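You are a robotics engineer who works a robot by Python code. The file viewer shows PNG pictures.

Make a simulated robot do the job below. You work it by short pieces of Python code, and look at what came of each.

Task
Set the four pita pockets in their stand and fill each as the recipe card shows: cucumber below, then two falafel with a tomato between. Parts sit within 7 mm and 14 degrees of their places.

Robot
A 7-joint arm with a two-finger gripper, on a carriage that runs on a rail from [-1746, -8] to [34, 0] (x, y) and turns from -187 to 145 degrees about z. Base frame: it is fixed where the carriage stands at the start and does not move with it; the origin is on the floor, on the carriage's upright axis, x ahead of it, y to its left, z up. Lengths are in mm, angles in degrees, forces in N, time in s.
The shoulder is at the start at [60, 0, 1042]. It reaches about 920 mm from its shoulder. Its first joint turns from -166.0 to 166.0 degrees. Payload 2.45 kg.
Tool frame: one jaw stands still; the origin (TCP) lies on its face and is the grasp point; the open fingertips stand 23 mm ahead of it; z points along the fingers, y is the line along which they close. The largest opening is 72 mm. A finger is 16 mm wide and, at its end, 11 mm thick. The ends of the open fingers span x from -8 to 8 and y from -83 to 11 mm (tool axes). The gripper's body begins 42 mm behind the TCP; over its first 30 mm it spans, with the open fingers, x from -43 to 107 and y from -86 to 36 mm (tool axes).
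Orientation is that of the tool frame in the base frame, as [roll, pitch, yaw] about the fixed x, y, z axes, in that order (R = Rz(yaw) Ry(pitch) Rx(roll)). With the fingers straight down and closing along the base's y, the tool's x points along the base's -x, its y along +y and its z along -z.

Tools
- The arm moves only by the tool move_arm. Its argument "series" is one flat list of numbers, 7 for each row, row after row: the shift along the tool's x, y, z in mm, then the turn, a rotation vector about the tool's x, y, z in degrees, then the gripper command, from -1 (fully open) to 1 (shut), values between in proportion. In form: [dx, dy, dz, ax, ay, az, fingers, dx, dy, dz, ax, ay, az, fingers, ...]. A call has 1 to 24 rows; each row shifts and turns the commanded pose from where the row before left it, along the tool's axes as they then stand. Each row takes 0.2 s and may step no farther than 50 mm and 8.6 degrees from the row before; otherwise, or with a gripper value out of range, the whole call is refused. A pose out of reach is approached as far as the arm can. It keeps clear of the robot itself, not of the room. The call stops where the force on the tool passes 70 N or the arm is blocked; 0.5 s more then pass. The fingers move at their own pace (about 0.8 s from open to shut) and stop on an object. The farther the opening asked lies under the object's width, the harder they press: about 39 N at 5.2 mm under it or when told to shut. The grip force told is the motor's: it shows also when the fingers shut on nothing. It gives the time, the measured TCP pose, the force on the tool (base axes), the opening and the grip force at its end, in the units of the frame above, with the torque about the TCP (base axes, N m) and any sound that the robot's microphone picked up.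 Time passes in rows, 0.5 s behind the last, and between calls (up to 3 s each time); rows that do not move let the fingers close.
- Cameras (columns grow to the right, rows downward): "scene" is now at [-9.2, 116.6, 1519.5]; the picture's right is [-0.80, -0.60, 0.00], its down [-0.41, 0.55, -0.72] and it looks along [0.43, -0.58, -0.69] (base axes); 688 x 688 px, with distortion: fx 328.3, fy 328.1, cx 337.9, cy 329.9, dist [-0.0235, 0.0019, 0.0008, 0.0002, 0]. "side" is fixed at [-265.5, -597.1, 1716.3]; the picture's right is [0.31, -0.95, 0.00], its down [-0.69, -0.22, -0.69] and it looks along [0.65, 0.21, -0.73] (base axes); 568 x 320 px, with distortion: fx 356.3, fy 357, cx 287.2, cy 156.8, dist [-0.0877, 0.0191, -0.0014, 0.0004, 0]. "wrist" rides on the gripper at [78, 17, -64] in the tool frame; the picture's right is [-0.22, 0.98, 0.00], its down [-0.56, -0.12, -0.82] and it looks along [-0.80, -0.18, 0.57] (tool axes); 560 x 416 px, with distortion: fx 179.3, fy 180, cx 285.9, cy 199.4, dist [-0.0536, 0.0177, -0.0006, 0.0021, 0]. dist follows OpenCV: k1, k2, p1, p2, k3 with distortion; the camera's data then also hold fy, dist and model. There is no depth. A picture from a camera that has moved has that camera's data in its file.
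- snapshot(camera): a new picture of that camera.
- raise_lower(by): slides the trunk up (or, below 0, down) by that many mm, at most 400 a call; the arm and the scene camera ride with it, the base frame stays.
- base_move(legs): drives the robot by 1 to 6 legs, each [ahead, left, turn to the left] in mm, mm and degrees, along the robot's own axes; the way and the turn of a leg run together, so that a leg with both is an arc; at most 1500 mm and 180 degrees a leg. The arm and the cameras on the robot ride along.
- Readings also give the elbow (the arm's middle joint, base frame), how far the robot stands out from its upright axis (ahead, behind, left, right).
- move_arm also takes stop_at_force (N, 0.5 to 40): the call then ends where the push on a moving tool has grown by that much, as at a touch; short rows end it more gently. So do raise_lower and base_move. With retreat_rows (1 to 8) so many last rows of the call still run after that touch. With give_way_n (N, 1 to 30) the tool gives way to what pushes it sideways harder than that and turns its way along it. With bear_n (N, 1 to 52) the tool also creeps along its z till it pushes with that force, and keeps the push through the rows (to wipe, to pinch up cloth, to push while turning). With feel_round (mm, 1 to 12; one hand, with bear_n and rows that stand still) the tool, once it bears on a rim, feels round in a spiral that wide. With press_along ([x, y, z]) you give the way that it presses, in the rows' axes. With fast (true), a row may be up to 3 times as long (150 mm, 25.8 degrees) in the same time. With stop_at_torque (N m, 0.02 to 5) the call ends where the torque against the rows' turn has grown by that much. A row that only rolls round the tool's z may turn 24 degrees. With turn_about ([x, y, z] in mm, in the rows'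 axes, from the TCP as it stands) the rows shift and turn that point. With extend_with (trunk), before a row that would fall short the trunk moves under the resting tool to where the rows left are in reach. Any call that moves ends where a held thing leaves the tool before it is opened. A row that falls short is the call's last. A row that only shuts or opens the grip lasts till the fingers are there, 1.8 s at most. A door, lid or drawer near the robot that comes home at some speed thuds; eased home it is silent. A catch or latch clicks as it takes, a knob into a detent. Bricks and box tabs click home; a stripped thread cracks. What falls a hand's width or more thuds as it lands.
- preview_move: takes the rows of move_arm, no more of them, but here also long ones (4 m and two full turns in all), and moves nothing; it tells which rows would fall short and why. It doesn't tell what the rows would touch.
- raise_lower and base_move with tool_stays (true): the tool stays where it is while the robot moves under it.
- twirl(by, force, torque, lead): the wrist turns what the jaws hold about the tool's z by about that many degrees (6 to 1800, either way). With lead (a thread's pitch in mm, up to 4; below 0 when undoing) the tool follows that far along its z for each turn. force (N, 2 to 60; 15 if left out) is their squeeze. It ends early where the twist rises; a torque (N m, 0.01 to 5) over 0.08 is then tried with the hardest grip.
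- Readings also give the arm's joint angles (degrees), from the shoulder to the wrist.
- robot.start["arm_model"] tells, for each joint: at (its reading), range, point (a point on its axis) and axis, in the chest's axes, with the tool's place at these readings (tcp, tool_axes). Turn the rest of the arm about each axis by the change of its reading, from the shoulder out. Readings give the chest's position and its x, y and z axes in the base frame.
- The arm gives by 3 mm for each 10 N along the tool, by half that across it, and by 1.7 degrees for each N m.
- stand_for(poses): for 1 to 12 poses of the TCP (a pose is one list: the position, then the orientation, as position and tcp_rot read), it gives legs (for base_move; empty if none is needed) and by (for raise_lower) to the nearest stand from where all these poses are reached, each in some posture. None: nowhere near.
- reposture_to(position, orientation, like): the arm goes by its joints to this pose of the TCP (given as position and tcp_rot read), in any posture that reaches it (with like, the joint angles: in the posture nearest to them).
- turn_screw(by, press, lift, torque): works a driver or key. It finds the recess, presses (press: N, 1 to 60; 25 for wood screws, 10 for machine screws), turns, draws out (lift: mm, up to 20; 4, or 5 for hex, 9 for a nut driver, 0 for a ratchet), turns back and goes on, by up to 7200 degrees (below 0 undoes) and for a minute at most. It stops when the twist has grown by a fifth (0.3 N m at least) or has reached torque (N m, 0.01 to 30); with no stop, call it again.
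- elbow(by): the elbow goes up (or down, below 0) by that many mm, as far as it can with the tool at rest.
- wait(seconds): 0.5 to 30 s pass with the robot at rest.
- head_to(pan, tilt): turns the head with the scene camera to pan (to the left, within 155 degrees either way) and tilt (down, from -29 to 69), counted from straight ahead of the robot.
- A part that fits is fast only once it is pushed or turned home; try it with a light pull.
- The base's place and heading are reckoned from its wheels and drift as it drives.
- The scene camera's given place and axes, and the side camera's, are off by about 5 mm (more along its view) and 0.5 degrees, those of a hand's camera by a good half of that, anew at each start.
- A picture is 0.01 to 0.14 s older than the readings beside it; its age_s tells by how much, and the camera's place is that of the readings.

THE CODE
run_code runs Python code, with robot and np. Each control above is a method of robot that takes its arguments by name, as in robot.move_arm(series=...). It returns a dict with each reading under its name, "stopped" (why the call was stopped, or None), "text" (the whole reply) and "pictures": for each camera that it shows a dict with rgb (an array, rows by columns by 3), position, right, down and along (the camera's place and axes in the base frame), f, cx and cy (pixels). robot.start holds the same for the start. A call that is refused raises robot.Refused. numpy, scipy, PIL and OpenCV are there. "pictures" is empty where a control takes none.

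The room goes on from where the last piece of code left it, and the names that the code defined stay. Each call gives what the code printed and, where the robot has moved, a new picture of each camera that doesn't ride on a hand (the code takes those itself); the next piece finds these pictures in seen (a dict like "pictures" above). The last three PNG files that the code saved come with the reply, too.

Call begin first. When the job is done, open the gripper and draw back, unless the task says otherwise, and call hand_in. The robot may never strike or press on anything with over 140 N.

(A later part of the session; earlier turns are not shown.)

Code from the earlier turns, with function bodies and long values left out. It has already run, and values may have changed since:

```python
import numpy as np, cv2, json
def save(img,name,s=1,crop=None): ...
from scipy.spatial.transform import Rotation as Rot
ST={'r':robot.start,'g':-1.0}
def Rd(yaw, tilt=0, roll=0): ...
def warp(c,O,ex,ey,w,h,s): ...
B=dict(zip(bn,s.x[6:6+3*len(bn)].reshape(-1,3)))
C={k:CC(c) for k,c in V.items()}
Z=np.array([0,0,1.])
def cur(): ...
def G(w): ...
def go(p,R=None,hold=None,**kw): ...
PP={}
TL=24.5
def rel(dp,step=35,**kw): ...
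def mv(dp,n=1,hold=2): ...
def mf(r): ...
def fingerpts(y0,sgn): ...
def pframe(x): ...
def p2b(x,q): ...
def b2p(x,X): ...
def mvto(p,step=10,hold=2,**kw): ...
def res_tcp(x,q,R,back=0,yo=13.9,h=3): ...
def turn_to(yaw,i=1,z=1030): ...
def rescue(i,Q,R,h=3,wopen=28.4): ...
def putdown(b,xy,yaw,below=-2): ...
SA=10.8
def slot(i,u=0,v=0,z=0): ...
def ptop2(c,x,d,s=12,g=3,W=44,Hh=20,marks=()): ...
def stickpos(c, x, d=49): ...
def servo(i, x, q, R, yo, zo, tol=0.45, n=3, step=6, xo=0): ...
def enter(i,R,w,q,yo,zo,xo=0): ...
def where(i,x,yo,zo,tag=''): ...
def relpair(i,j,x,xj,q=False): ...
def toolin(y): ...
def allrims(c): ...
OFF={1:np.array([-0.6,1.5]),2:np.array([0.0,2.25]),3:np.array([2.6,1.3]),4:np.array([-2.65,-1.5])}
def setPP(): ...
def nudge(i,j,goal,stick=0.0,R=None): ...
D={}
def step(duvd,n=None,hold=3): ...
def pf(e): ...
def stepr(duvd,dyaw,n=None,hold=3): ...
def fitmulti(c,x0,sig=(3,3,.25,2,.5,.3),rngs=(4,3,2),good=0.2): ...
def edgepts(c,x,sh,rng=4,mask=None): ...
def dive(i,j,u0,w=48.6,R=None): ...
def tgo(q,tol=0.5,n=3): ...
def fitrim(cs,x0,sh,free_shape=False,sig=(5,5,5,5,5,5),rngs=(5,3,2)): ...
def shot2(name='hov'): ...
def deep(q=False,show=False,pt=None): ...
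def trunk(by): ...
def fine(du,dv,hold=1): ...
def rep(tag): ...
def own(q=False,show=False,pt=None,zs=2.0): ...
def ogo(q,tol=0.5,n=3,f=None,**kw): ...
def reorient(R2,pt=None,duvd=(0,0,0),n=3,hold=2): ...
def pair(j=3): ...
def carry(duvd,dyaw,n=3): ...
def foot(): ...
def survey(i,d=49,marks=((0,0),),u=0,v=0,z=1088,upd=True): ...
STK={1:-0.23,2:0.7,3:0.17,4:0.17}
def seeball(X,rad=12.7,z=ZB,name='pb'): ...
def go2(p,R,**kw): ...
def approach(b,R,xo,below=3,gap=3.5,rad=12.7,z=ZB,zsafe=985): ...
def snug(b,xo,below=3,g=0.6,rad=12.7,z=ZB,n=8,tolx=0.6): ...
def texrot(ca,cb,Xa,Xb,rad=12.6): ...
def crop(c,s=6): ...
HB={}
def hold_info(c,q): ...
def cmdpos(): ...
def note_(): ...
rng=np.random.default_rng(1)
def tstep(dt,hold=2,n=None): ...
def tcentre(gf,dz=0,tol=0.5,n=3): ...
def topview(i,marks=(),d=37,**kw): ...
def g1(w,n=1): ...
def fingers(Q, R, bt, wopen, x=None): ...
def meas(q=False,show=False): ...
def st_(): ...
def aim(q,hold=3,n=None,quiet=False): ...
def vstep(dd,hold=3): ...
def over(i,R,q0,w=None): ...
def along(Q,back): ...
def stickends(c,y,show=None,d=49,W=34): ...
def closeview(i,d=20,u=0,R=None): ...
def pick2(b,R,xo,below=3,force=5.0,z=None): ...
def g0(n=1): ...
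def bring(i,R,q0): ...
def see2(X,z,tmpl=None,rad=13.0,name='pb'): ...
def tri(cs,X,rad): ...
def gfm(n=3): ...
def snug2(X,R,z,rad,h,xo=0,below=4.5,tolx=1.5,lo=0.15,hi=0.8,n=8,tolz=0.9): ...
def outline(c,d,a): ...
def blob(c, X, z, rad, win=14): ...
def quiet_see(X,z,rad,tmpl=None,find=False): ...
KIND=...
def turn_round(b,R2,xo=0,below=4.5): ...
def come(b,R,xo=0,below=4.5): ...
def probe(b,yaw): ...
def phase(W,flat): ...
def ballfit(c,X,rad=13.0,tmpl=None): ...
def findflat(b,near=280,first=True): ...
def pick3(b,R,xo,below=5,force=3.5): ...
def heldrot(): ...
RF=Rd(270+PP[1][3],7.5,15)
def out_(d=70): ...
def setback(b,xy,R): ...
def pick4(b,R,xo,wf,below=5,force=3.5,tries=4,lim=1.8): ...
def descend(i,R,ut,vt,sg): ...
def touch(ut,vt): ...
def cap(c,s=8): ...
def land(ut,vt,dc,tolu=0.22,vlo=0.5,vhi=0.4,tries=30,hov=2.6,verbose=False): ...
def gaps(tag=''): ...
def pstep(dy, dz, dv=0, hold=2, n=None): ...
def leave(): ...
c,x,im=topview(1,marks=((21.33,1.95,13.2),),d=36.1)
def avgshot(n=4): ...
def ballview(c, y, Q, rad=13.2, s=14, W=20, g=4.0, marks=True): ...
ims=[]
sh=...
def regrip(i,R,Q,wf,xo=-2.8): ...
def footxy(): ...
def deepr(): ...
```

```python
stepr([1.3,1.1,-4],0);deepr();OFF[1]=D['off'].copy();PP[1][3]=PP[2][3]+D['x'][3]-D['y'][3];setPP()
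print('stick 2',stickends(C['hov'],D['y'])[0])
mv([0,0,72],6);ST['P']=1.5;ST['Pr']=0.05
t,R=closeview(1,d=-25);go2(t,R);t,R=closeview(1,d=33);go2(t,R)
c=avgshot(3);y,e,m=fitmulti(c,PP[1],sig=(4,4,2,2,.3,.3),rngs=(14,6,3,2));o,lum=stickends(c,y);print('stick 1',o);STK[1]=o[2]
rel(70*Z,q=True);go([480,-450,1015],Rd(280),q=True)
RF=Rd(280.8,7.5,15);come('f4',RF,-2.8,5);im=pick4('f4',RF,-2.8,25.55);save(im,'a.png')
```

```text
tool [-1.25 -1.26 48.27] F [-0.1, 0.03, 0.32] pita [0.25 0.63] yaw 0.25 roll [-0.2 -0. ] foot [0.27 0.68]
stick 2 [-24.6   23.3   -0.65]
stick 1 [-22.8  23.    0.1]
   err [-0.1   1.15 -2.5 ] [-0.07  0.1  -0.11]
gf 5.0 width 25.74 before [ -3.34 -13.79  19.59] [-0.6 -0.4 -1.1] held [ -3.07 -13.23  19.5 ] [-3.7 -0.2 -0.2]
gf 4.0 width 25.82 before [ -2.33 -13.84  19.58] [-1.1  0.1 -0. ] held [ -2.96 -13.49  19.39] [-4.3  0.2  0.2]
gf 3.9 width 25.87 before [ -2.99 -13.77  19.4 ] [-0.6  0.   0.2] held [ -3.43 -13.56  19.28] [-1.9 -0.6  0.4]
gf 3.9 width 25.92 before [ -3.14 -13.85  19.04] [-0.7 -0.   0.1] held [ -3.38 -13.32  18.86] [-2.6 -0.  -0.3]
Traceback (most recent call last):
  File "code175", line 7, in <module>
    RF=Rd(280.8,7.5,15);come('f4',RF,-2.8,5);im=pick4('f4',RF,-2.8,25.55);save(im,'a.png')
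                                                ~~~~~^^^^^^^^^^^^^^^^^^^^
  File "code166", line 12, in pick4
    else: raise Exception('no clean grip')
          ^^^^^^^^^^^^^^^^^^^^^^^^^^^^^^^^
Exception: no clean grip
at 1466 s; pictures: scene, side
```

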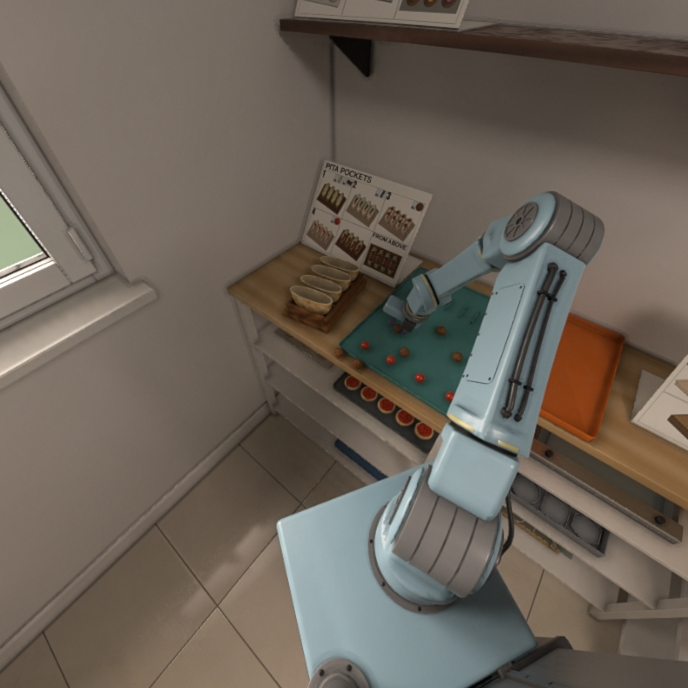

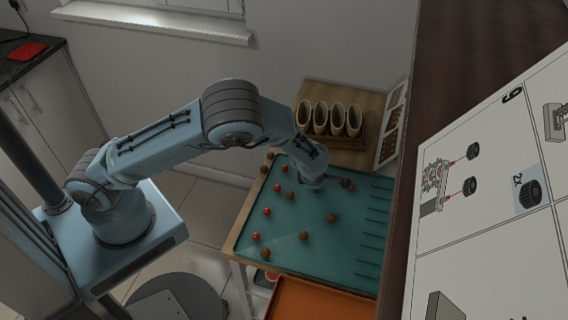

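```python
STK[2]=0.45
def pick4(b,R,xo,wf,below=5,force=3.5,tries=5,lim=4.0):
    K=KIND[b[0]];isf=b[0]=='f'
    for k in range(tries):
        turn_round(b,R,xo,below);cr=quiet_see(B[b],K['z'],K['rad']);B[b]=cr['Y']
        c0=snug2(B[b],R,K['z'],K['rad'],wf/2+0.63,xo=xo,below=below,tolx=0.55,lo=0.1,hi=0.8,n=14,tolz=0.7)
        ST['g']=G(wf-force/7.5);g0(4);gf=gfm(5);c2=quiet_see(c0['Y'],K['z'],K['rad'],tmpl=c0['r'])
        r0=texrot(cr,c0,cr['Y'],c0['Y'],13)[0] if isf else np.zeros(3);r2=texrot(c0,c2,c0['Y'],c2['Y'],13)[0] if isf else np.zeros(3)
        wn=wf-force/7.5+gf/7.5
        print('gf %.1f width %.2f'%(gf,wn),'before',c0['q'].round(2),r0,'held',c2['q'].round(2),r2)
        if 1.8<gf<6 and abs(r2[0])<lim and abs(r2[1])<3 and np.abs(r0[:2]).max()<1.6 and abs(c2['q'][0]-xo)<1.0:break
        wf=wn if gf>0.8 else wf-0.7;ST['g']=G(K['wo']);g0(3);B[b]=c2['Y']
    else: raise Exception('no clean grip')
    q=c2['q'];HB.update(c=c2,bt=np.array([q[0],0.65*-(wn/2+0.63)+0.35*(q[1]-0.3),q[2]]),w=wn,hq=c2['q'],b=b,rot=r2,Rpick=R);p,R1=c2['tcp'];d=R1.T@(c2['Y']-c2['position']);HB['dir']=d/np.linalg.norm(d);print('bt',HB['bt'])
    return np.hstack([crop(cr),crop(c2)])
def heldrot():
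    c=shot2('hr');pa,Ra=HB['c']['tcp'];p,R=c['tcp'];HB['rot2']=np.zeros(3)
    if HB['b'][0]=='f':o=texrot(HB['c'],c,pa+Ra@HB['hq'],p+R@HB['hq'],13);HB['rot2']=o[0];print('turn in grip',o,ST['r']['grasp_force'])
    return c
def flatR(R,extra=0): return R@Rot.from_euler('x',-HB['rot'][0]+extra,degrees=True).as_matrix()
def descend(i,R,ut,vt):
    zt=pframe(PP[i])[1].T@R[:,2];zt=zt/zt[2]
    path=lambda d:np.array([ut,vt,36])+(d-36)*np.array([zt[0]*0.4,0,1])-[0,np.sign(vt)*0.5*(d<30),0]
    c=bring(i,R,path(-40)[:2]);assert np.abs(HB['rot2']).max()<2.5
    for d in (-8,8,20,27,31): aim(path(d),quiet=d<27)
def touch(ut,vt):
    for d in np.arange(33.5,39,0.7):
        aim([ut,vt,d],quiet=True)
        if D['F'][2]>0.75:break
    print('touch',D['tx'].round(2),st_());return D['tx'][2]-0.03*D['F'][2]
def recal(dc,DC=36.1,k=0.6):
    # slide the held ball along its line of sight so the contact depth comes out as usual
    R=C['hov']['tcp'][1];dd=(pframe(D['x'])[1].T@(R@HB['dir']))[2];s=np.clip(k*(DC-dc),-1,1)/dd;e=HB['dir']*s*[1,0.35,1];HB['bt']=HB['bt']+e;meas(q=True);print('range fix',e.round(2));return dc+(pframe(D['x'])[1].T@(R@e))[2]
im=pick4('f4',RF,-2.8,25.85);R=flatR(Rd(270+PP[1][3],7.5,15))
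descend(1,R,21.2,1.9);dc=touch(21.2,1.9);dc=recal(dc)
ok=land(STK[1]+21.65,2.4,dc)
```

```text
gf 3.7 width 25.87 before [ -2.31 -14.07  19.36] [-0.7 -0.1  0.9] held [ -2.68 -13.75  19.22] [-2.1 -0.1  0.2]
bt [ -2.68 -13.74  19.22]
   err [-1.02  0.27 -1.9 ] [-0.14  0.09  0.2 ]
turn in grip (array([-0.2, -0. , -0. ]), 0.95) 2.7
  aim [20.08  1.4  27.  ] ball [20.34  0.66 27.11] F [-0.14, -0.1, -0.03] pita [0.24 0.52] yaw 0.15 roll [-0.4 -0. ]
  aim [20.58  1.9  31.  ] ball [20.85  2.08 30.41] F [0.13, 0.0, -0.11] pita [0.2  0.56] yaw 0.14 roll [-0.3 -0.1]
touch [20.79  1.73 36.4 ] F [0.05, 0.29, 2.56] pita [0.26 0.79] yaw 0.12 roll [-0.2 -0.1]
range fix [ 0.14  0.02 -0.14]
not landed [21.71  3.13 33.99] F [-0.43, -0.09, 0.24] pita [0.03 0.62] yaw 0.10 roll [-0.3 -0.1]
at 1516 s; pictures: scene, side
```

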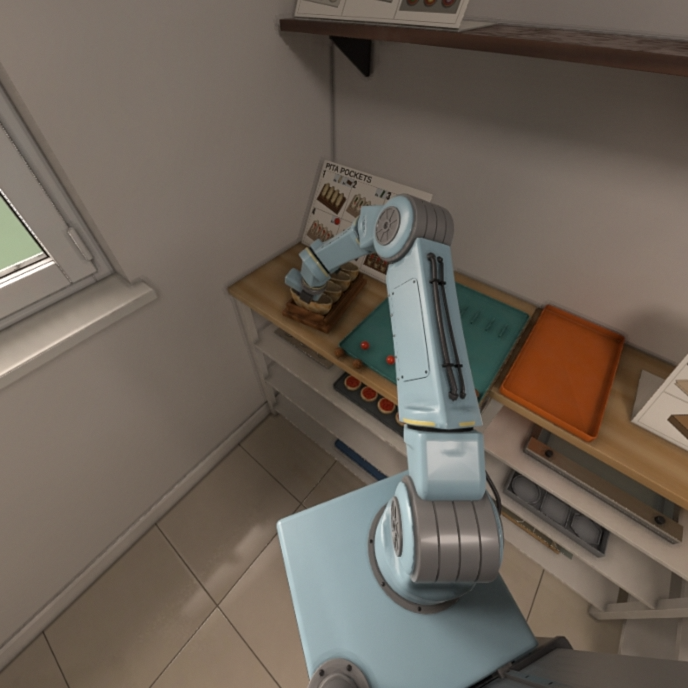

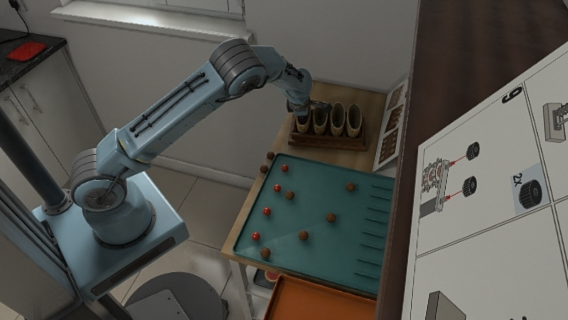

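```python
def land(ut,vt,dc,tolu=0.22,vlo=0.5,vhi=0.4,tries=40,hov=2.6,verbose=False,drop=False):
    sg=np.sign(vt)
    if D.get('Rn') is None:D['Rn']=cur()[1]
    good=lambda m=0: abs(D['tx'][0]-ut)<tolu+m and -vlo-m<(D['tx'][1]-vt)*sg<vhi+m
    def vs(dd):
        step([0,0,dd],n=1,hold=3);meas(q=True)
        if verbose:print('   dz',round(dd,2),'ball',D['tx'].round(2),st_())
    bias=np.zeros(2)
    for k in range(tries):
        if D['tx'][2]>dc-1.2: vs(-(hov-(dc-D['tx'][2]))-0.2-max(D['F'][2],0)*0.3)
        if not good():
            e=np.array([ut,vt])-D['tx'][:2];bias=np.clip(0.6*bias+0.3*e,-.6,.6);dz=rng.normal(0,0.25,2)+bias
            q=np.array([ut+dz[0],vt+np.clip(dz[1]*sg,-.8,.5)*sg,dc-hov+rng.uniform(-.5,.3)])
            if k%3==2:
                R2=D['Rn']@Rot.from_euler('xyz',rng.uniform(-1,1,3)*[0.45,0.7,0.7],degrees=True).as_matrix()
                reorient(R2,pt=HB['bt'],duvd=q-np.mean(D['ks'][-10:],0)-cmdpos(),n=2);meas(q=True);note_()
                if verbose:print('  lean ball',D['tx'].round(2),st_())
            else: aim(q,hold=2,quiet=not verbose)
            if not good():continue
        if drop:print('set after',k+1,'ball',D['tx'].round(2),st_());return True
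        for m in range(9):
            gap=dc-D['tx'][2]
            if gap<0.35 and D['F'][2]>0.45 or gap<-0.1: break
            vs(min(1.0,max(0.35,gap)))
            if not good(0.06):break
        if good(0.06) and dc-D['tx'][2]<0.35:
            print('landed after',k+1,'ball',D['tx'].round(2),st_());return True
    print('not landed',D['tx'].round(2),st_());return False
D['Rn']=None;ok=land(STK[1]+21.65,2.4,dc,verbose=True)
```

```text
aim [21.82  2.03 33.59] ball [21.39  1.87 33.01] F [0.02, -0.27, -0.17] pita [0.33 0.57] yaw 0.20 roll [-0.4  0.1]
  aim [21.85  2.45 33.48] ball [20.88  2.72 33.  ] F [0.11, 0.4, -0.08] pita [0.21 0.59] yaw 0.15 roll [-0.3 -0. ]
  lean ball [22.32  1.68 33.58] F [0.23, -0.34, 0.26] pita [0.22 0.54] yaw 0.15 roll [-0.4 -0. ]
  aim [22.1   2.69 33.09] ball [21.68  2.36 32.62] F [0.1, -0.08, 0.3] pita [0.13 0.54] yaw 0.14 roll [-0.3 -0.1]
   dz 1.0 ball [22.1   1.55 33.59] F [0.14, 0.16, -0.22] pita [0.34 0.5 ] yaw 0.20 roll [-0.2  0. ]
  aim [21.43  2.9  33.76] ball [21.56  2.4  33.64] F [-0.08, -0.23, 0.02] pita [0.29 0.56] yaw 0.19 roll [-0.2 -0. ]
   dz 1.0 ball [22.49  2.81 34.63] F [0.35, -0.3, -0.22] pita [0.25 0.56] yaw 0.23 roll [-0.2 -0. ]
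  lean ball [21.48  2.3  33.45] F [0.17, 0.02, -0.05] pita [0.05 0.66] yaw -0.03 roll [-0.2 -0.2]
  aim [21.97  2.73 33.46] ball [22.73  2.1  33.48] F [-0.48, -0.22, -0.07] pita [0.07 0.55] yaw 0.15 roll [-0.2 -0.1]
  aim [21.42  2.14 33.53] ball [21.76  1.4  33.52] F [0.15, 0.04, -0.35] pita [0.27 0.6 ] yaw 0.13 roll [-0.2  0. ]
  lean ball [21.54  3.07 34.62] F [-0.16, 0.59, -0.16] pita [0.07 0.55] yaw 0.13 roll [-0.3 -0.1]
  aim [21.78  2.26 33.28] ball [22.88  2.71 33.61] F [-0.08, 0.22, 0.01] pita [0.   0.57] yaw 0.04 roll [-0.2 -0.2]
  aim [21.06  2.79 33.51] ball [21.71  3.86 33.84] F [-0.08, 0.2, -0.19] pita [-0.    0.57] yaw 0.19 roll [-0.3 -0.2]
  lean ball [22.4   2.75 33.65] F [0.02, -0.48, 0.01] pita [0.09 0.51] yaw 0.20 roll [-0.3 -0.1]
  aim [21.14  1.9  33.84] ball [21.43  2.22 33.58] F [0.0, 0.21, -0.05] pita [0.16 0.56] yaw 0.17 roll [-0.3 -0. ]
  aim [21.57  2.23 33.2 ] ball [21.42  2.22 33.57] F [-0.29, -0.09, -0.05] pita [0.23 0.55] yaw 0.21 roll [-0.2  0. ]
  lean ball [21.4   2.28 33.58] F [-0.03, 0.37, -0.58] pita [0.17 0.55] yaw 0.26 roll [-0.2 -0. ]
  aim [22.01  2.12 33.85] ball [21.38  2.31 33.6 ] F [-0.47, 0.48, -0.15] pita [0.18 0.55] yaw 0.24 roll [-0.2 -0. ]
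  aim [22.03  2.53 33.62] ball [21.88  1.43 33.61] F [0.0, 0.52, 0.3] pita [0.28 0.55] yaw 0.20 roll [-0.3  0. ]
  lean ball [20.34  2.21 33.66] F [-0.3, -0.2, -0.07] pita [0.33 0.55] yaw 0.14 roll [-0.3  0. ]
  aim [21.94  2.67 33.29] ball [21.24  2.67 33.6 ] F [0.02, 0.07, 0.23] pita [0.26 0.6 ] yaw 0.16 roll [-0.2 -0. ]
  aim [22.23  2.06 33.67] ball [21.85  1.71 33.67] F [-0.11, 0.25, -0.22] pita [0.27 0.57] yaw 0.09 roll [-0.2 -0. ]
  lean ball [21.91  2.56 33.04] F [0.02, 0.13, -0.1] pita [0.11 0.54] yaw 0.27 roll [-0.4 -0.1]
   dz 1.0 ball [21.95  2.47 33.05] F [-0.21, -0.16, 0.15] pita [0.01 0.54] yaw 0.19 roll [-0.4 -0.1]
   dz 1.0 ball [21.09  2.01 34.07] F [-0.32, -0.08, 0.05] pita [0.2  0.59] yaw 0.13 roll [-0.2  0. ]
  aim [22.07  2.72 33.15] ball [21.97  2.51 33.1 ] F [-0.18, 0.2, 0.04] pita [-0.    0.55] yaw 0.17 roll [-0.3 -0.1]
  aim [22.06  2.41 33.45] ball [21.95  2.44 33.09] F [0.23, 0.03, 0.17] pita [-0.01  0.58] yaw 0.17 roll [-0.3 -0.1]
   dz 1.0 ball [21.98  2.44 33.09] F [-0.14, 0.24, -0.15] pita [-0.03  0.59] yaw 0.17 roll [-0.3 -0.1]
   dz 1.0 ball [21.9   2.41 34.63] F [-0.1, 0.07, -0.32] pita [0.09 0.55] yaw 0.24 roll [-0.3 -0. ]
   dz 1.0 ball [20.93  1.87 36.1 ] F [-0.05, 0.1, -0.27] pita [0.07 0.56] yaw 0.26 roll [-0.3 -0.1]
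   dz -2.72 ball [21.24  2.05 33.73] F [0.39, -0.19, 0.23] pita [0.1  0.59] yaw 0.21 roll [-0.1 -0. ]
  lean ball [20.72  3.09 32.66] F [0.0, -0.04, 0.44] pita [0.2  0.52] yaw 0.24 roll [-0.2 -0.1]
  aim [21.94  2.31 33.35] ball [21.32  2.27 32.63] F [-0.06, 0.07, 0.18] pita [0.3  0.52] yaw 0.17 roll [-0.3  0. ]
  aim [22.15  2.37 33.35] ball [21.29  2.29 32.7 ] F [0.02, -0.13, -0.42] pita [0.31 0.49] yaw 0.19 roll [-0.4  0. ]
  lean ball [21.37  2.28 33.68] F [-0.16, -0.44, 0.12] pita [0.15 0.61] yaw 0.09 roll [-0.2 -0.1]
  aim [21.91  2.66 33.59] ball [21.33  2.25 32.68] F [-0.13, -0.16, -0.03] pita [0.35 0.57] yaw 0.11 roll [-0.3 -0. ]
  aim [21.63  2.63 33.73] ball [21.32  2.29 32.73] F [0.53, -0.26, -0.57] pita [0.34 0.57] yaw 0.13 roll [-0.2 -0. ]
  lean ball [22.19  2.7  32.81] F [-0.25, -0.52, -0.17] pita [0.1  0.57] yaw 0.16 roll [-0.3 -0.1]
  aim [21.64  2.01 33.6 ] ball [22.17  2.74 32.79] F [0.26, 0.16, -0.3] pita [0.13 0.56] yaw 0.16 roll [-0.3 -0.1]
  aim [21.44  2.52 33.68] ball [22.13  2.76 32.83] F [-0.36, 0.37, 0.11] pita [0.14 0.52] yaw 0.21 roll [-0.3 -0.1]
  lean ball [22.23  2.64 32.82] F [-0.25, 0.05, 0.21] pita [0.21 0.5 ] yaw 0.14 roll [-0.3 -0.1]
  aim [21.43  2.07 33.85] ball [21.31  2.1  33.89] F [-0.15, -0.05, 0.2] pita [0.29 0.57] yaw 0.20 roll [-0.2 -0. ]
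  aim [21.95  2.26 33.13] ball [21.81  1.18 32.85] F [0.12, 0.02, -0.29] pita [0.29 0.52] yaw 0.20 roll [-0.3 -0. ]
  lean ball [21.6   2.34 34.42] F [0.05, -0.25, -0.11] pita [0.15 0.64] yaw 0.08 roll [-0.1 -0.2]
   dz 1.0 ball [21.68  2.4  34.31] F [-0.12, 0.06, -0.3] pita [0.13 0.64] yaw 0.03 roll [-0.1 -0.2]
   dz 1.0 ball [21.66  2.34 35.39] F [0.07, -0.26, -0.12] pita [-0.04  0.63] yaw 0.10 roll [-0.2 -0.3]
   dz 0.79 ball [21.65  2.34 35.36] F [-0.16, -0.14, -0.37] pita [0.03 0.61] yaw 0.16 roll [-0.2 -0.2]
   dz 0.82 ball [21.38  3.19 36.22] F [0.66, 0.08, 1.2] pita [0.02 0.66] yaw 0.19 roll [-0.2 -0.2]
   dz -3.2 ball [21.42  3.21 34.22] F [-0.54, 0.07, -0.03] pita [-0.08  0.68] yaw 0.02 roll [-0.1 -0.2]
  aim [21.76  2.73 33.13] ball [21.92  2.38 33.21] F [0.05, 0.39, -0.33] pita [-0.02  0.6 ] yaw 0.01 roll [-0.1 -0.2]
   dz 1.0 ball [21.85  2.38 33.29] F [0.23, 0.23, 0.07] pita [0.05 0.59] yaw 0.05 roll [-0.  -0.2]
   dz 1.0 ball [22.81  2.91 34.34] F [-0.27, 0.2, -0.17] pita [-0.18  0.58] yaw -0.00 roll [-0.  -0.3]
  aim [21.28  2.14 33.19] ball [21.82  2.42 33.26] F [-0.04, 0.08, 0.2] pita [0.01 0.56] yaw 0.10 roll [-0.1 -0.2]
   dz 1.0 ball [21.81  2.38 33.32] F [-0.46, -0.26, -0.19] pita [0.07 0.59] yaw 0.10 roll [-0.  -0.2]
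   dz 1.0 ball [21.86  2.34 34.37] F [-0.14, 0.44, -0.34] pita [0.07 0.63] yaw 0.15 roll [ 0.  -0.1]
   dz 1.0 ball [22.05  1.88 35.84] F [0.07, -0.24, 0.0] pita [-0.05  0.61] yaw 0.08 roll [-0.  -0.2]
   dz -2.46 ball [22.17  1.89 34.29] F [-0.33, -0.08, -0.22] pita [-0.16  0.64] yaw -0.06 roll [ 0.1 -0.3]
  lean ball [22.91  2.34 33.16] F [-0.61, 0.43, -0.05] pita [-0.3   0.62] yaw -0.06 roll [-0.1 -0.3]
  aim [21.    2.35 33.3 ] ball [22.5   2.74 33.14] F [0.14, 0.14, 0.05] pita [-0.19  0.6 ] yaw 0.03 roll [-0.1 -0.3]
not landed [22.5   2.74 33.14] F [0.14, 0.14, 0.05] pita [-0.19  0.6 ] yaw 0.03 roll [-0.1 -0.3]
at 1564 s; pictures: scene, side
```

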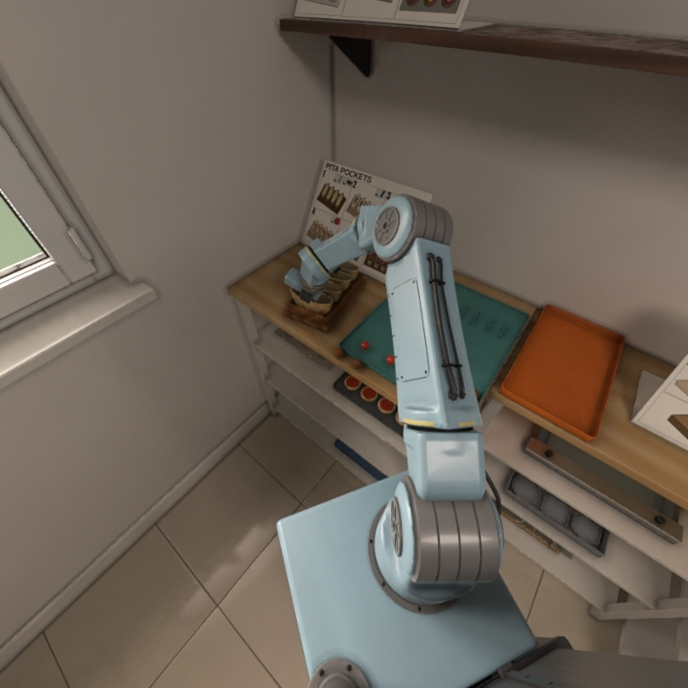

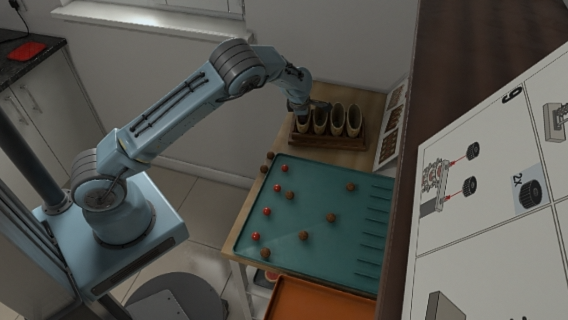

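```python
for by in (1.1,1.1,-1.1,-1.1,-1.1,1.1,1.1,-1.1,-1.1,1.1,2.2,-2.2):
    trunk(by);meas(q=True);print(by,D['tx'].round(2),ST['r']['joint angles'],ST['r']['chest position'][2],ST['r']['trunk travel left (down, up)'])
```

```text
1.1 [22.45  2.91 31.92] [20.0, 56.6, 30.2, 85.5, -46.0, 33.9, -117.3] 1099.5 [-583.0, 7.0]
1.1 [22.42  2.81 30.67] [20.1, 56.5, 30.3, 85.5, -45.9, 34.0, -117.3] 1099.5 [-584.0, 6.0]
-1.1 [22.41  2.77 31.68] [20.1, 56.5, 30.3, 85.5, -46.0, 33.9, -117.3] 1099.5 [-583.0, 7.0]
-1.1 [22.5   2.82 32.71] [20.0, 56.6, 30.2, 85.5, -46.0, 33.8, -117.2] 1099.5 [-582.0, 8.0]
-1.1 [22.45  2.87 33.65] [20.0, 56.7, 30.1, 85.5, -46.0, 33.7, -117.1] 1099.5 [-581.0, 9.0]
1.1 [22.54  2.95 32.77] [20.0, 56.6, 30.2, 85.6, -46.0, 33.8, -117.2] 1099.5 [-582.0, 8.0]
1.1 [22.44  2.97 31.74] [20.0, 56.5, 30.2, 85.5, -46.0, 33.9, -117.3] 1099.5 [-583.0, 7.0]
-1.1 [22.51  2.79 32.82] [20.0, 56.6, 30.2, 85.5, -46.0, 33.8, -117.2] 1099.5 [-582.0, 8.0]
-1.1 [22.57  2.79 33.83] [20.0, 56.7, 30.1, 85.5, -46.0, 33.7, -117.1] 1099.5 [-581.0, 9.0]
1.1 [22.62  2.94 32.87] [20.0, 56.6, 30.2, 85.5, -46.0, 33.8, -117.2] 1099.5 [-582.0, 8.0]
2.2 [22.55  2.91 30.64] [20.1, 56.5, 30.3, 85.5, -45.9, 34.0, -117.3] 1099.5 [-584.0, 6.0]
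-2.2 [22.57  2.79 32.86] [20.0, 56.6, 30.2, 85.5, -46.0, 33.8, -117.2] 1099.5 [-582.0, 8.0]
at 1570 s; pictures: scene, side
```

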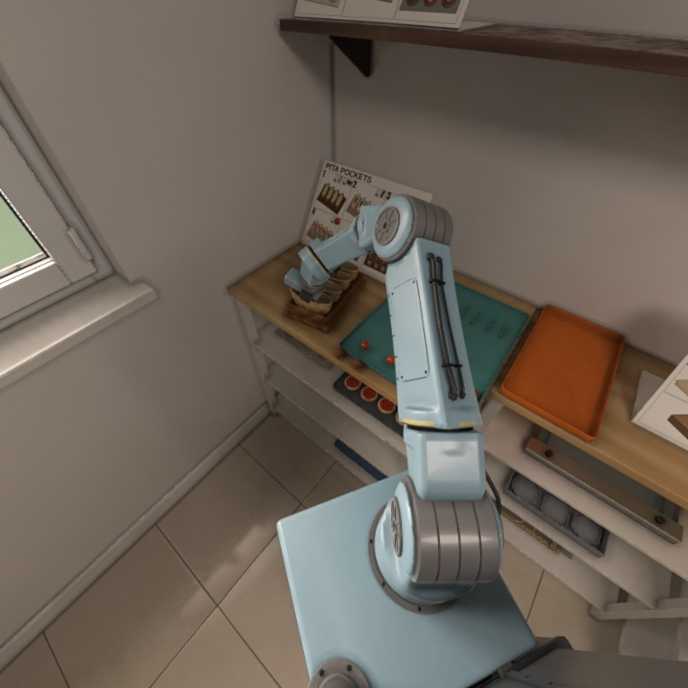

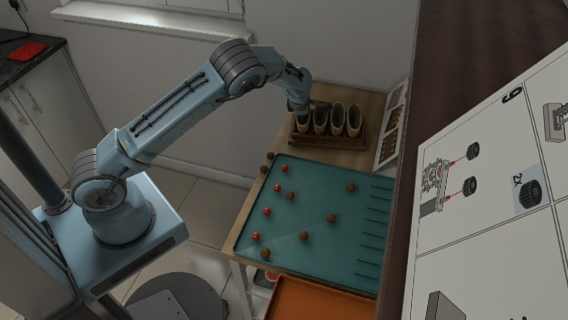

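```python
def trunk(by):
    r=robot.raise_lower(by=float(by));ST['r']=r;ST['p']=ST['p']+[0,0,by];return r
def wf_(s=1.0):
    r=robot.wait(seconds=s);ST['r']=r;return r
def aimloop(ut,vt,dh,tolu=0.2,vlo=0.45,vhi=0.5,tries=60,verbose=False):
    sg=np.sign(vt)
    if D.get('Rn') is None:D['Rn']=cur()[1]
    good=lambda: abs(D['tx'][0]-ut)<tolu and -vlo<(D['tx'][1]-vt)*sg<vhi
    bias=np.zeros(2)
    for k in range(tries):
        if good():return k
        e=np.array([ut,vt])-D['tx'][:2];bias=np.clip(0.6*bias+0.3*e,-.6,.6);dz=rng.normal(0,0.25,2)+bias
        q=np.array([ut+dz[0],vt+np.clip(dz[1]*sg,-.8,.4)*sg,dh+rng.uniform(-.4,.3)])
        if k%3==2:
            R2=D['Rn']@Rot.from_euler('xyz',rng.uniform(-1,1,3)*[0.4,0.7,0.7],degrees=True).as_matrix()
            reorient(R2,pt=HB['bt'],duvd=q-np.mean(D['ks'][-10:],0)-cmdpos(),n=2);meas(q=True);note_()
        else: aim(q,hold=2,quiet=not verbose)
    raise Exception('no hit')
def settle(dc):
    gap=dc-D['tx'][2]
    if gap>2.3: trunk(-(gap-1.2));meas(q=True)
    elif gap<1.05: trunk(1.0);meas(q=True)
    trunk(-max(1.0,dc-D['tx'][2]+0.1))
    for k in range(5):
        wf_(0.8);meas(q=True);print('   down',D['tx'].round(2),st_())
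        if D['F'][2]>0.4:break
        trunk(1.0);trunk(-1.3)
def land(ut,vt,dc,**kw):
    if D['tx'][2]>dc-2.0: trunk(min(3.2,ST['r']['trunk travel left (down, up)'][1]-1));meas(q=True)
    k=aimloop(ut,vt,dc-3.0,**kw);print('aimed after',k,D['tx'].round(2));settle(dc)
land(STK[1]+21.65,2.5,dc);print(dc)
```

```text
aimed after 4 [21.68  2.38 32.73]
   down [21.88  1.8  36.36] F [0.14, 0.19, 0.19] pita [0.12 0.58] yaw 0.24 roll [-0.2 -0. ]
   down [21.8   1.73 36.35] F [0.06, -0.39, 0.11] pita [0.18 0.6 ] yaw 0.30 roll [-0.2 -0. ]
   down [21.78  1.66 36.41] F [0.27, 0.12, 1.22] pita [0.08 0.69] yaw 0.18 roll [-0.2 -0.1]
36.18036687254595
at 1579 s; pictures: scene, side
```

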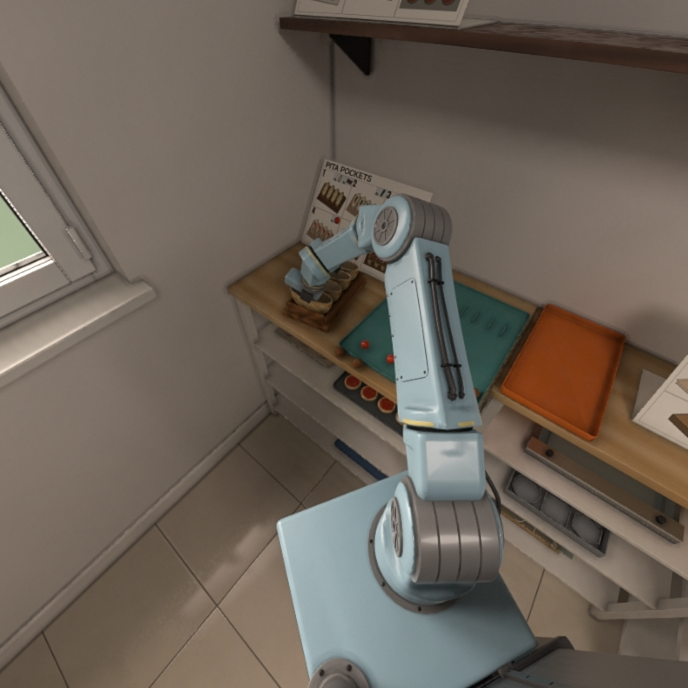

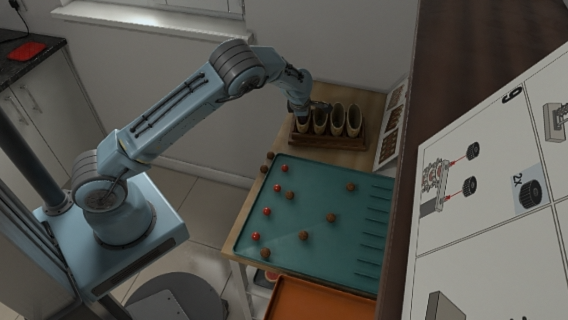

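```python
def land(ut,vt,dc,rounds=6,**kw):
    sg=np.sign(vt)
    for r_ in range(rounds):
        if D['tx'][2]>dc-2.0: trunk(min(3.2,ST['r']['trunk travel left (down, up)'][1]-1));meas(q=True)
        k=aimloop(ut,vt,dc-2.8,**kw);good=lambda:abs(D['tx'][0]-ut)<0.3 and -0.55<(D['tx'][1]-vt)*sg<0.65
        trunk(-max(1.0,dc-D['tx'][2]-1.1));meas(q=True)
        if not good():print('  jumped',D['tx'].round(2));continue
        trunk(-max(1.0,dc-D['tx'][2]+0.2))
        for m in range(5):
            wf_(0.8);meas(q=True)
            if D['F'][2]>0.45 or not good():break
            trunk(1.0);trunk(-1.35)
        print('down after',k,D['tx'].round(2),st_())
        if good() and D['F'][2]>0.45:return True
    raise Exception('not landed')
land(STK[1]+21.65,2.5,36.38)
```

```text
down after 2 [21.49  1.96 36.45] F [0.29, 0.11, 2.1] pita [0.19 0.71] yaw 0.34 roll [-0.5 -0. ]
at 1585 s; pictures: scene, side
```

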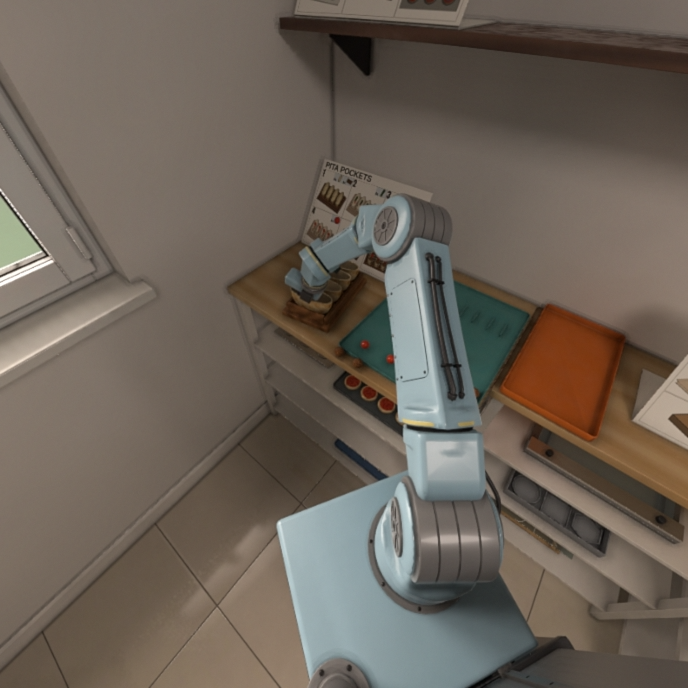

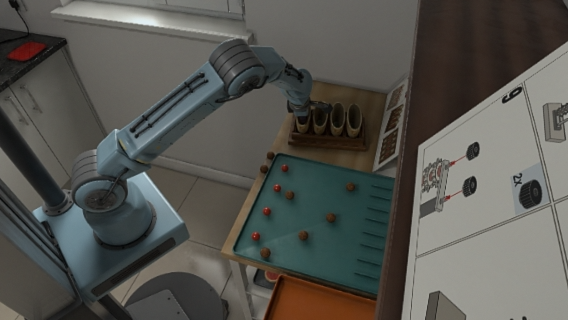

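```python
def release_far():
    HB['rest']=D['tx'].copy();P0=(D['off'].copy() if D['i']<4 else None)
    ST['g']=G(HB['w']+4.0);g0(4);gaps('open')
    pstep(1.8,0);e=gaps('away')
    if -e[1]<0.9: pstep(1.0,0);e=gaps('away')
    ST['g']=G(HB['w']+7.3);g0(3)
    pstep(np.clip(3.3+e[1],0,2),-4);e=gaps('up');pstep(np.clip(3.3+e[1],-1,1)*0.7,-12,hold=1);gaps('up');pstep(0,-25,hold=1);gaps('up');leave()
def closelook(i,Qs,us=None):
    t,R=closeview(i,d=-25,u=0);go2(t,R,w=48.6);ims=[]
    for Q in Qs:
        t,R=closeview(i,d=32,u=Q[0]*0.6);go2(t,R);c=avgshot(3);y,e,m=fitmulti(c,PP[i],sig=(4,4,2,2,.3,.3),rngs=(14,6,3,2));print(round(e,2),m,b2p(y,c['position']).round(1),'stick',stickends(c,y)[0]);ims.append(ballview(c,y,Q))
    rel(65*Z,q=True);return np.hstack(ims)
land(STK[1]+21.75,2.85,36.38,tolu=0.17);release_far()
save(closelook(1,[[21.5,2.6,36.3]]),'a.png')
```

```text
down after 3 [21.75  2.37 36.32] F [-0.12, 0.19, 0.47] pita [-0.28  0.66] yaw 0.18 roll [-0.2 -0.2]
  open gap fixed 0.00 moving 4.00  x 0.02 z 0.04 F [-0.27, 0.04, 0.13] pita [-0.23  0.64] yaw 0.16 roll [-0.2 -0.2]
Traceback (most recent call last):
  File "code181", line 4, in release_far
    pstep(1.8,0);e=gaps('away')
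                   ~~~~^^^^^^^^
  File "code170", line 2, in gaps
    meas(q=True);R=C['hov']['tcp'][1];e=R.T@(pframe(D['x'])[1]@(HB['rest']-D['tx']));w=1-ST['g'];w=w*36
    ~~~~^^^^^^^^
  File "code143", line 2, in meas
    (deep if D['i']<4 else own)(q=True,show=show,pt=HB['bt'])
    ~~~~~~~~~~~~~~~~~~~~~~~~~~~^^^^^^^^^^^^^^^^^^^^^^^^^^^^^^
  File "code106", line 25, in deep
    assert ok and e2<0.4 and np.linalg.norm(D['F'])<3,'guard'
           ^^^^^^^^^^^^^^^^^^^^^^^^^^^^^^^^^^^^^^^^^^
AssertionError: guard
at 1592 s; pictures: scene, side
```

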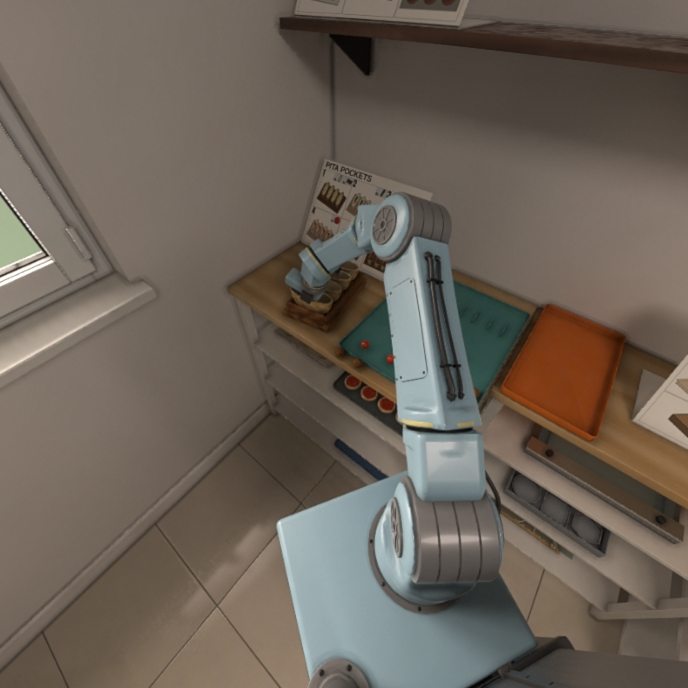

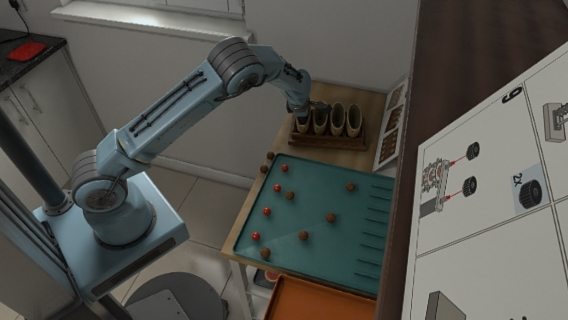

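```python
import inspect
r=robot.wait(seconds=1.0)
print(r['text'])
print(D.get('tx'))
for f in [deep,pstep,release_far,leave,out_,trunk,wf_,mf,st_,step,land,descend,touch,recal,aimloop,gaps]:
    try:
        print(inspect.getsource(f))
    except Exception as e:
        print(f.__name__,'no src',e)
```

```text
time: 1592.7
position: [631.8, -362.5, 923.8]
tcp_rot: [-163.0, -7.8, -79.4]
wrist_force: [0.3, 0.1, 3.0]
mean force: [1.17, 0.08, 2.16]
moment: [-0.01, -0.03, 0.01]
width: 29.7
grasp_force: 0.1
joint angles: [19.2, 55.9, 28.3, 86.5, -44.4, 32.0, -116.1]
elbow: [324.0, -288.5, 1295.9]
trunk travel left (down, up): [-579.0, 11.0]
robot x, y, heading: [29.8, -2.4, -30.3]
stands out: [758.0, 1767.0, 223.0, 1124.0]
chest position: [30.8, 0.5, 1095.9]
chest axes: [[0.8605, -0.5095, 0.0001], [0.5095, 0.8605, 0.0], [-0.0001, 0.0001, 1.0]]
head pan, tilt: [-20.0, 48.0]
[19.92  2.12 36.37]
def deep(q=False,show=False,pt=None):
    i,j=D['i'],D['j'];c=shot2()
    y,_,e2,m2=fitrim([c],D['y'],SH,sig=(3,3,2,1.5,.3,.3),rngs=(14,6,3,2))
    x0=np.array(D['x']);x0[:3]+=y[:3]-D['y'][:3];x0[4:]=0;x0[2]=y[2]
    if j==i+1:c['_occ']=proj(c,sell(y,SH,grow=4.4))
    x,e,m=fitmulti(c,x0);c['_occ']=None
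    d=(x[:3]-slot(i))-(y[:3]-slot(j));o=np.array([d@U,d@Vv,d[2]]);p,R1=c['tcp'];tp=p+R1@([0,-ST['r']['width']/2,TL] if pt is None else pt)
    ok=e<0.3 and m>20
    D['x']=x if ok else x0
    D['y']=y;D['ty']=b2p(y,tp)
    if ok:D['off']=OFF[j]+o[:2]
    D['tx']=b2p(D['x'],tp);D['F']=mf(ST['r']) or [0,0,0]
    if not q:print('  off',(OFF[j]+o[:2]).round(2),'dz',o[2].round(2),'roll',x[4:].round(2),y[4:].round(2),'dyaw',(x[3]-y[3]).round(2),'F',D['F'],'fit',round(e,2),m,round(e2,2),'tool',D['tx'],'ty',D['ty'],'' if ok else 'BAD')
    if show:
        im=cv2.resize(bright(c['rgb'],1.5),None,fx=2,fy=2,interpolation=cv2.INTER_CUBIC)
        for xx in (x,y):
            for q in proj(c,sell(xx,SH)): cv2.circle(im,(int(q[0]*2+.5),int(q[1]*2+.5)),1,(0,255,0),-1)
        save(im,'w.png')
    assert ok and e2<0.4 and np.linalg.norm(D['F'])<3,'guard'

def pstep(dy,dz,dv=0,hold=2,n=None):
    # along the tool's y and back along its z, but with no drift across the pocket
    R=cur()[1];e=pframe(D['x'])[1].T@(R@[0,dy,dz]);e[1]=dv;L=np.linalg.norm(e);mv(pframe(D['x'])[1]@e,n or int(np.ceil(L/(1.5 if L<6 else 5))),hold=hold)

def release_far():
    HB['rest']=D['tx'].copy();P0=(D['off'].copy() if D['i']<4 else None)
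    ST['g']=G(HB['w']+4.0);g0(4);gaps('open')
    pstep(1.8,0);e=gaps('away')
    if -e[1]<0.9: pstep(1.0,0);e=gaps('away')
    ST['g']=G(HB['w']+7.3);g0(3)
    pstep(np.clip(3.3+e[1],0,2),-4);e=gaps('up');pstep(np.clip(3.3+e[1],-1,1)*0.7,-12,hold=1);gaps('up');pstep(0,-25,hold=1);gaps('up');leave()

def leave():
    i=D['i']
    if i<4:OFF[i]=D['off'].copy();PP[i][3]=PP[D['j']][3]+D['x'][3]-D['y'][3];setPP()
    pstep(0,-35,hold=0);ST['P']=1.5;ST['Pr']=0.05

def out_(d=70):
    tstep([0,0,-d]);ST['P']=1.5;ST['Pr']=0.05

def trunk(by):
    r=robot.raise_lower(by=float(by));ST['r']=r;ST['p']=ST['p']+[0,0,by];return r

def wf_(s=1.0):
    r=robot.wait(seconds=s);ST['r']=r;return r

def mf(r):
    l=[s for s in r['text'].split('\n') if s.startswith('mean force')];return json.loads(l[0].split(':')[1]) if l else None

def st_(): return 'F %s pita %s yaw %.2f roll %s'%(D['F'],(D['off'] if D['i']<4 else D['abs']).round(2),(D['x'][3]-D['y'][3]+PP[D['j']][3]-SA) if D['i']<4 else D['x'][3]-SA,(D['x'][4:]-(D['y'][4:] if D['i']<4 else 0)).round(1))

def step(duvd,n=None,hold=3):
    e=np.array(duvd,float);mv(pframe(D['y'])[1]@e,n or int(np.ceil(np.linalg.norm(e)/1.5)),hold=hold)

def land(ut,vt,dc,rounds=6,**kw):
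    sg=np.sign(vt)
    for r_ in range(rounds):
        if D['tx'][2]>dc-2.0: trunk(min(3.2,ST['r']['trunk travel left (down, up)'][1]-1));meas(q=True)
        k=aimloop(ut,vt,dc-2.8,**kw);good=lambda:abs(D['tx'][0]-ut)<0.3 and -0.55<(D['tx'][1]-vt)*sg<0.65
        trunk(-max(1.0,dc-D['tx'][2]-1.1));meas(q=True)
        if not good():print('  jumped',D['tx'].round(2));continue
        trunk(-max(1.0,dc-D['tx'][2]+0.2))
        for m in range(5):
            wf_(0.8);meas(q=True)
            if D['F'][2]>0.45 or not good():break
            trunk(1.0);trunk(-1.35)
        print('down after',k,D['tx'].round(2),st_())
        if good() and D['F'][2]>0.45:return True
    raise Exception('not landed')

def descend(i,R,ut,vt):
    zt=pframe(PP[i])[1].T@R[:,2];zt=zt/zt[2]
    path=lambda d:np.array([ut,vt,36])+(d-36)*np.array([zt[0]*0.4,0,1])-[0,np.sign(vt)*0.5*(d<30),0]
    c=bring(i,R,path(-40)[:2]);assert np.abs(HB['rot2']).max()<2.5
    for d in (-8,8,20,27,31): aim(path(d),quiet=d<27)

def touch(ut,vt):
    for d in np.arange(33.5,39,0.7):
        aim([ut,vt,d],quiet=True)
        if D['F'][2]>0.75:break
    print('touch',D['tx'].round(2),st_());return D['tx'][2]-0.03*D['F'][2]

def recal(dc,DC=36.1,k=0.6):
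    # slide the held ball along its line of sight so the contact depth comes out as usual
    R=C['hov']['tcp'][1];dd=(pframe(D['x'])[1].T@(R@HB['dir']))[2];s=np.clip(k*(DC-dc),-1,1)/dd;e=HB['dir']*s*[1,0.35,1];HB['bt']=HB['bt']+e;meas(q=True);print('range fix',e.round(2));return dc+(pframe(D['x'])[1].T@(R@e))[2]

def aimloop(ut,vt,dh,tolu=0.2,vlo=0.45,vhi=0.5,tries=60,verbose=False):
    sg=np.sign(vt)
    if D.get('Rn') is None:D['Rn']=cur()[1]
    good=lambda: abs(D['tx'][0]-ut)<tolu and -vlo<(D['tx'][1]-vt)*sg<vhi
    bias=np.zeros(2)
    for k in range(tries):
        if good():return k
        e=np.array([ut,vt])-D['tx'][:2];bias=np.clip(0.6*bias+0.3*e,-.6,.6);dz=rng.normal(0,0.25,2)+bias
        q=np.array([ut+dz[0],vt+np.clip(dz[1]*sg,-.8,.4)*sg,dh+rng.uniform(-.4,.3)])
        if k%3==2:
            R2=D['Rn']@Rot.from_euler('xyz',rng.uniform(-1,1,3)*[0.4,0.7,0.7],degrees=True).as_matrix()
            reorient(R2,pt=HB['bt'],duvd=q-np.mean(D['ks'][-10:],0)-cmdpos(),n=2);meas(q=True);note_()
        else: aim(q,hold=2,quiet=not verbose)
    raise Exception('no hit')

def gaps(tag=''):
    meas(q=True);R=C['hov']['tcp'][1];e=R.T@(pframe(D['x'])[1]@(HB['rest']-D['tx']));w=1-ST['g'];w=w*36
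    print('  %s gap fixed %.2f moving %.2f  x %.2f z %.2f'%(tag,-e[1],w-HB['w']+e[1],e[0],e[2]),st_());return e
at 1593 s; pictures: scene, side
```

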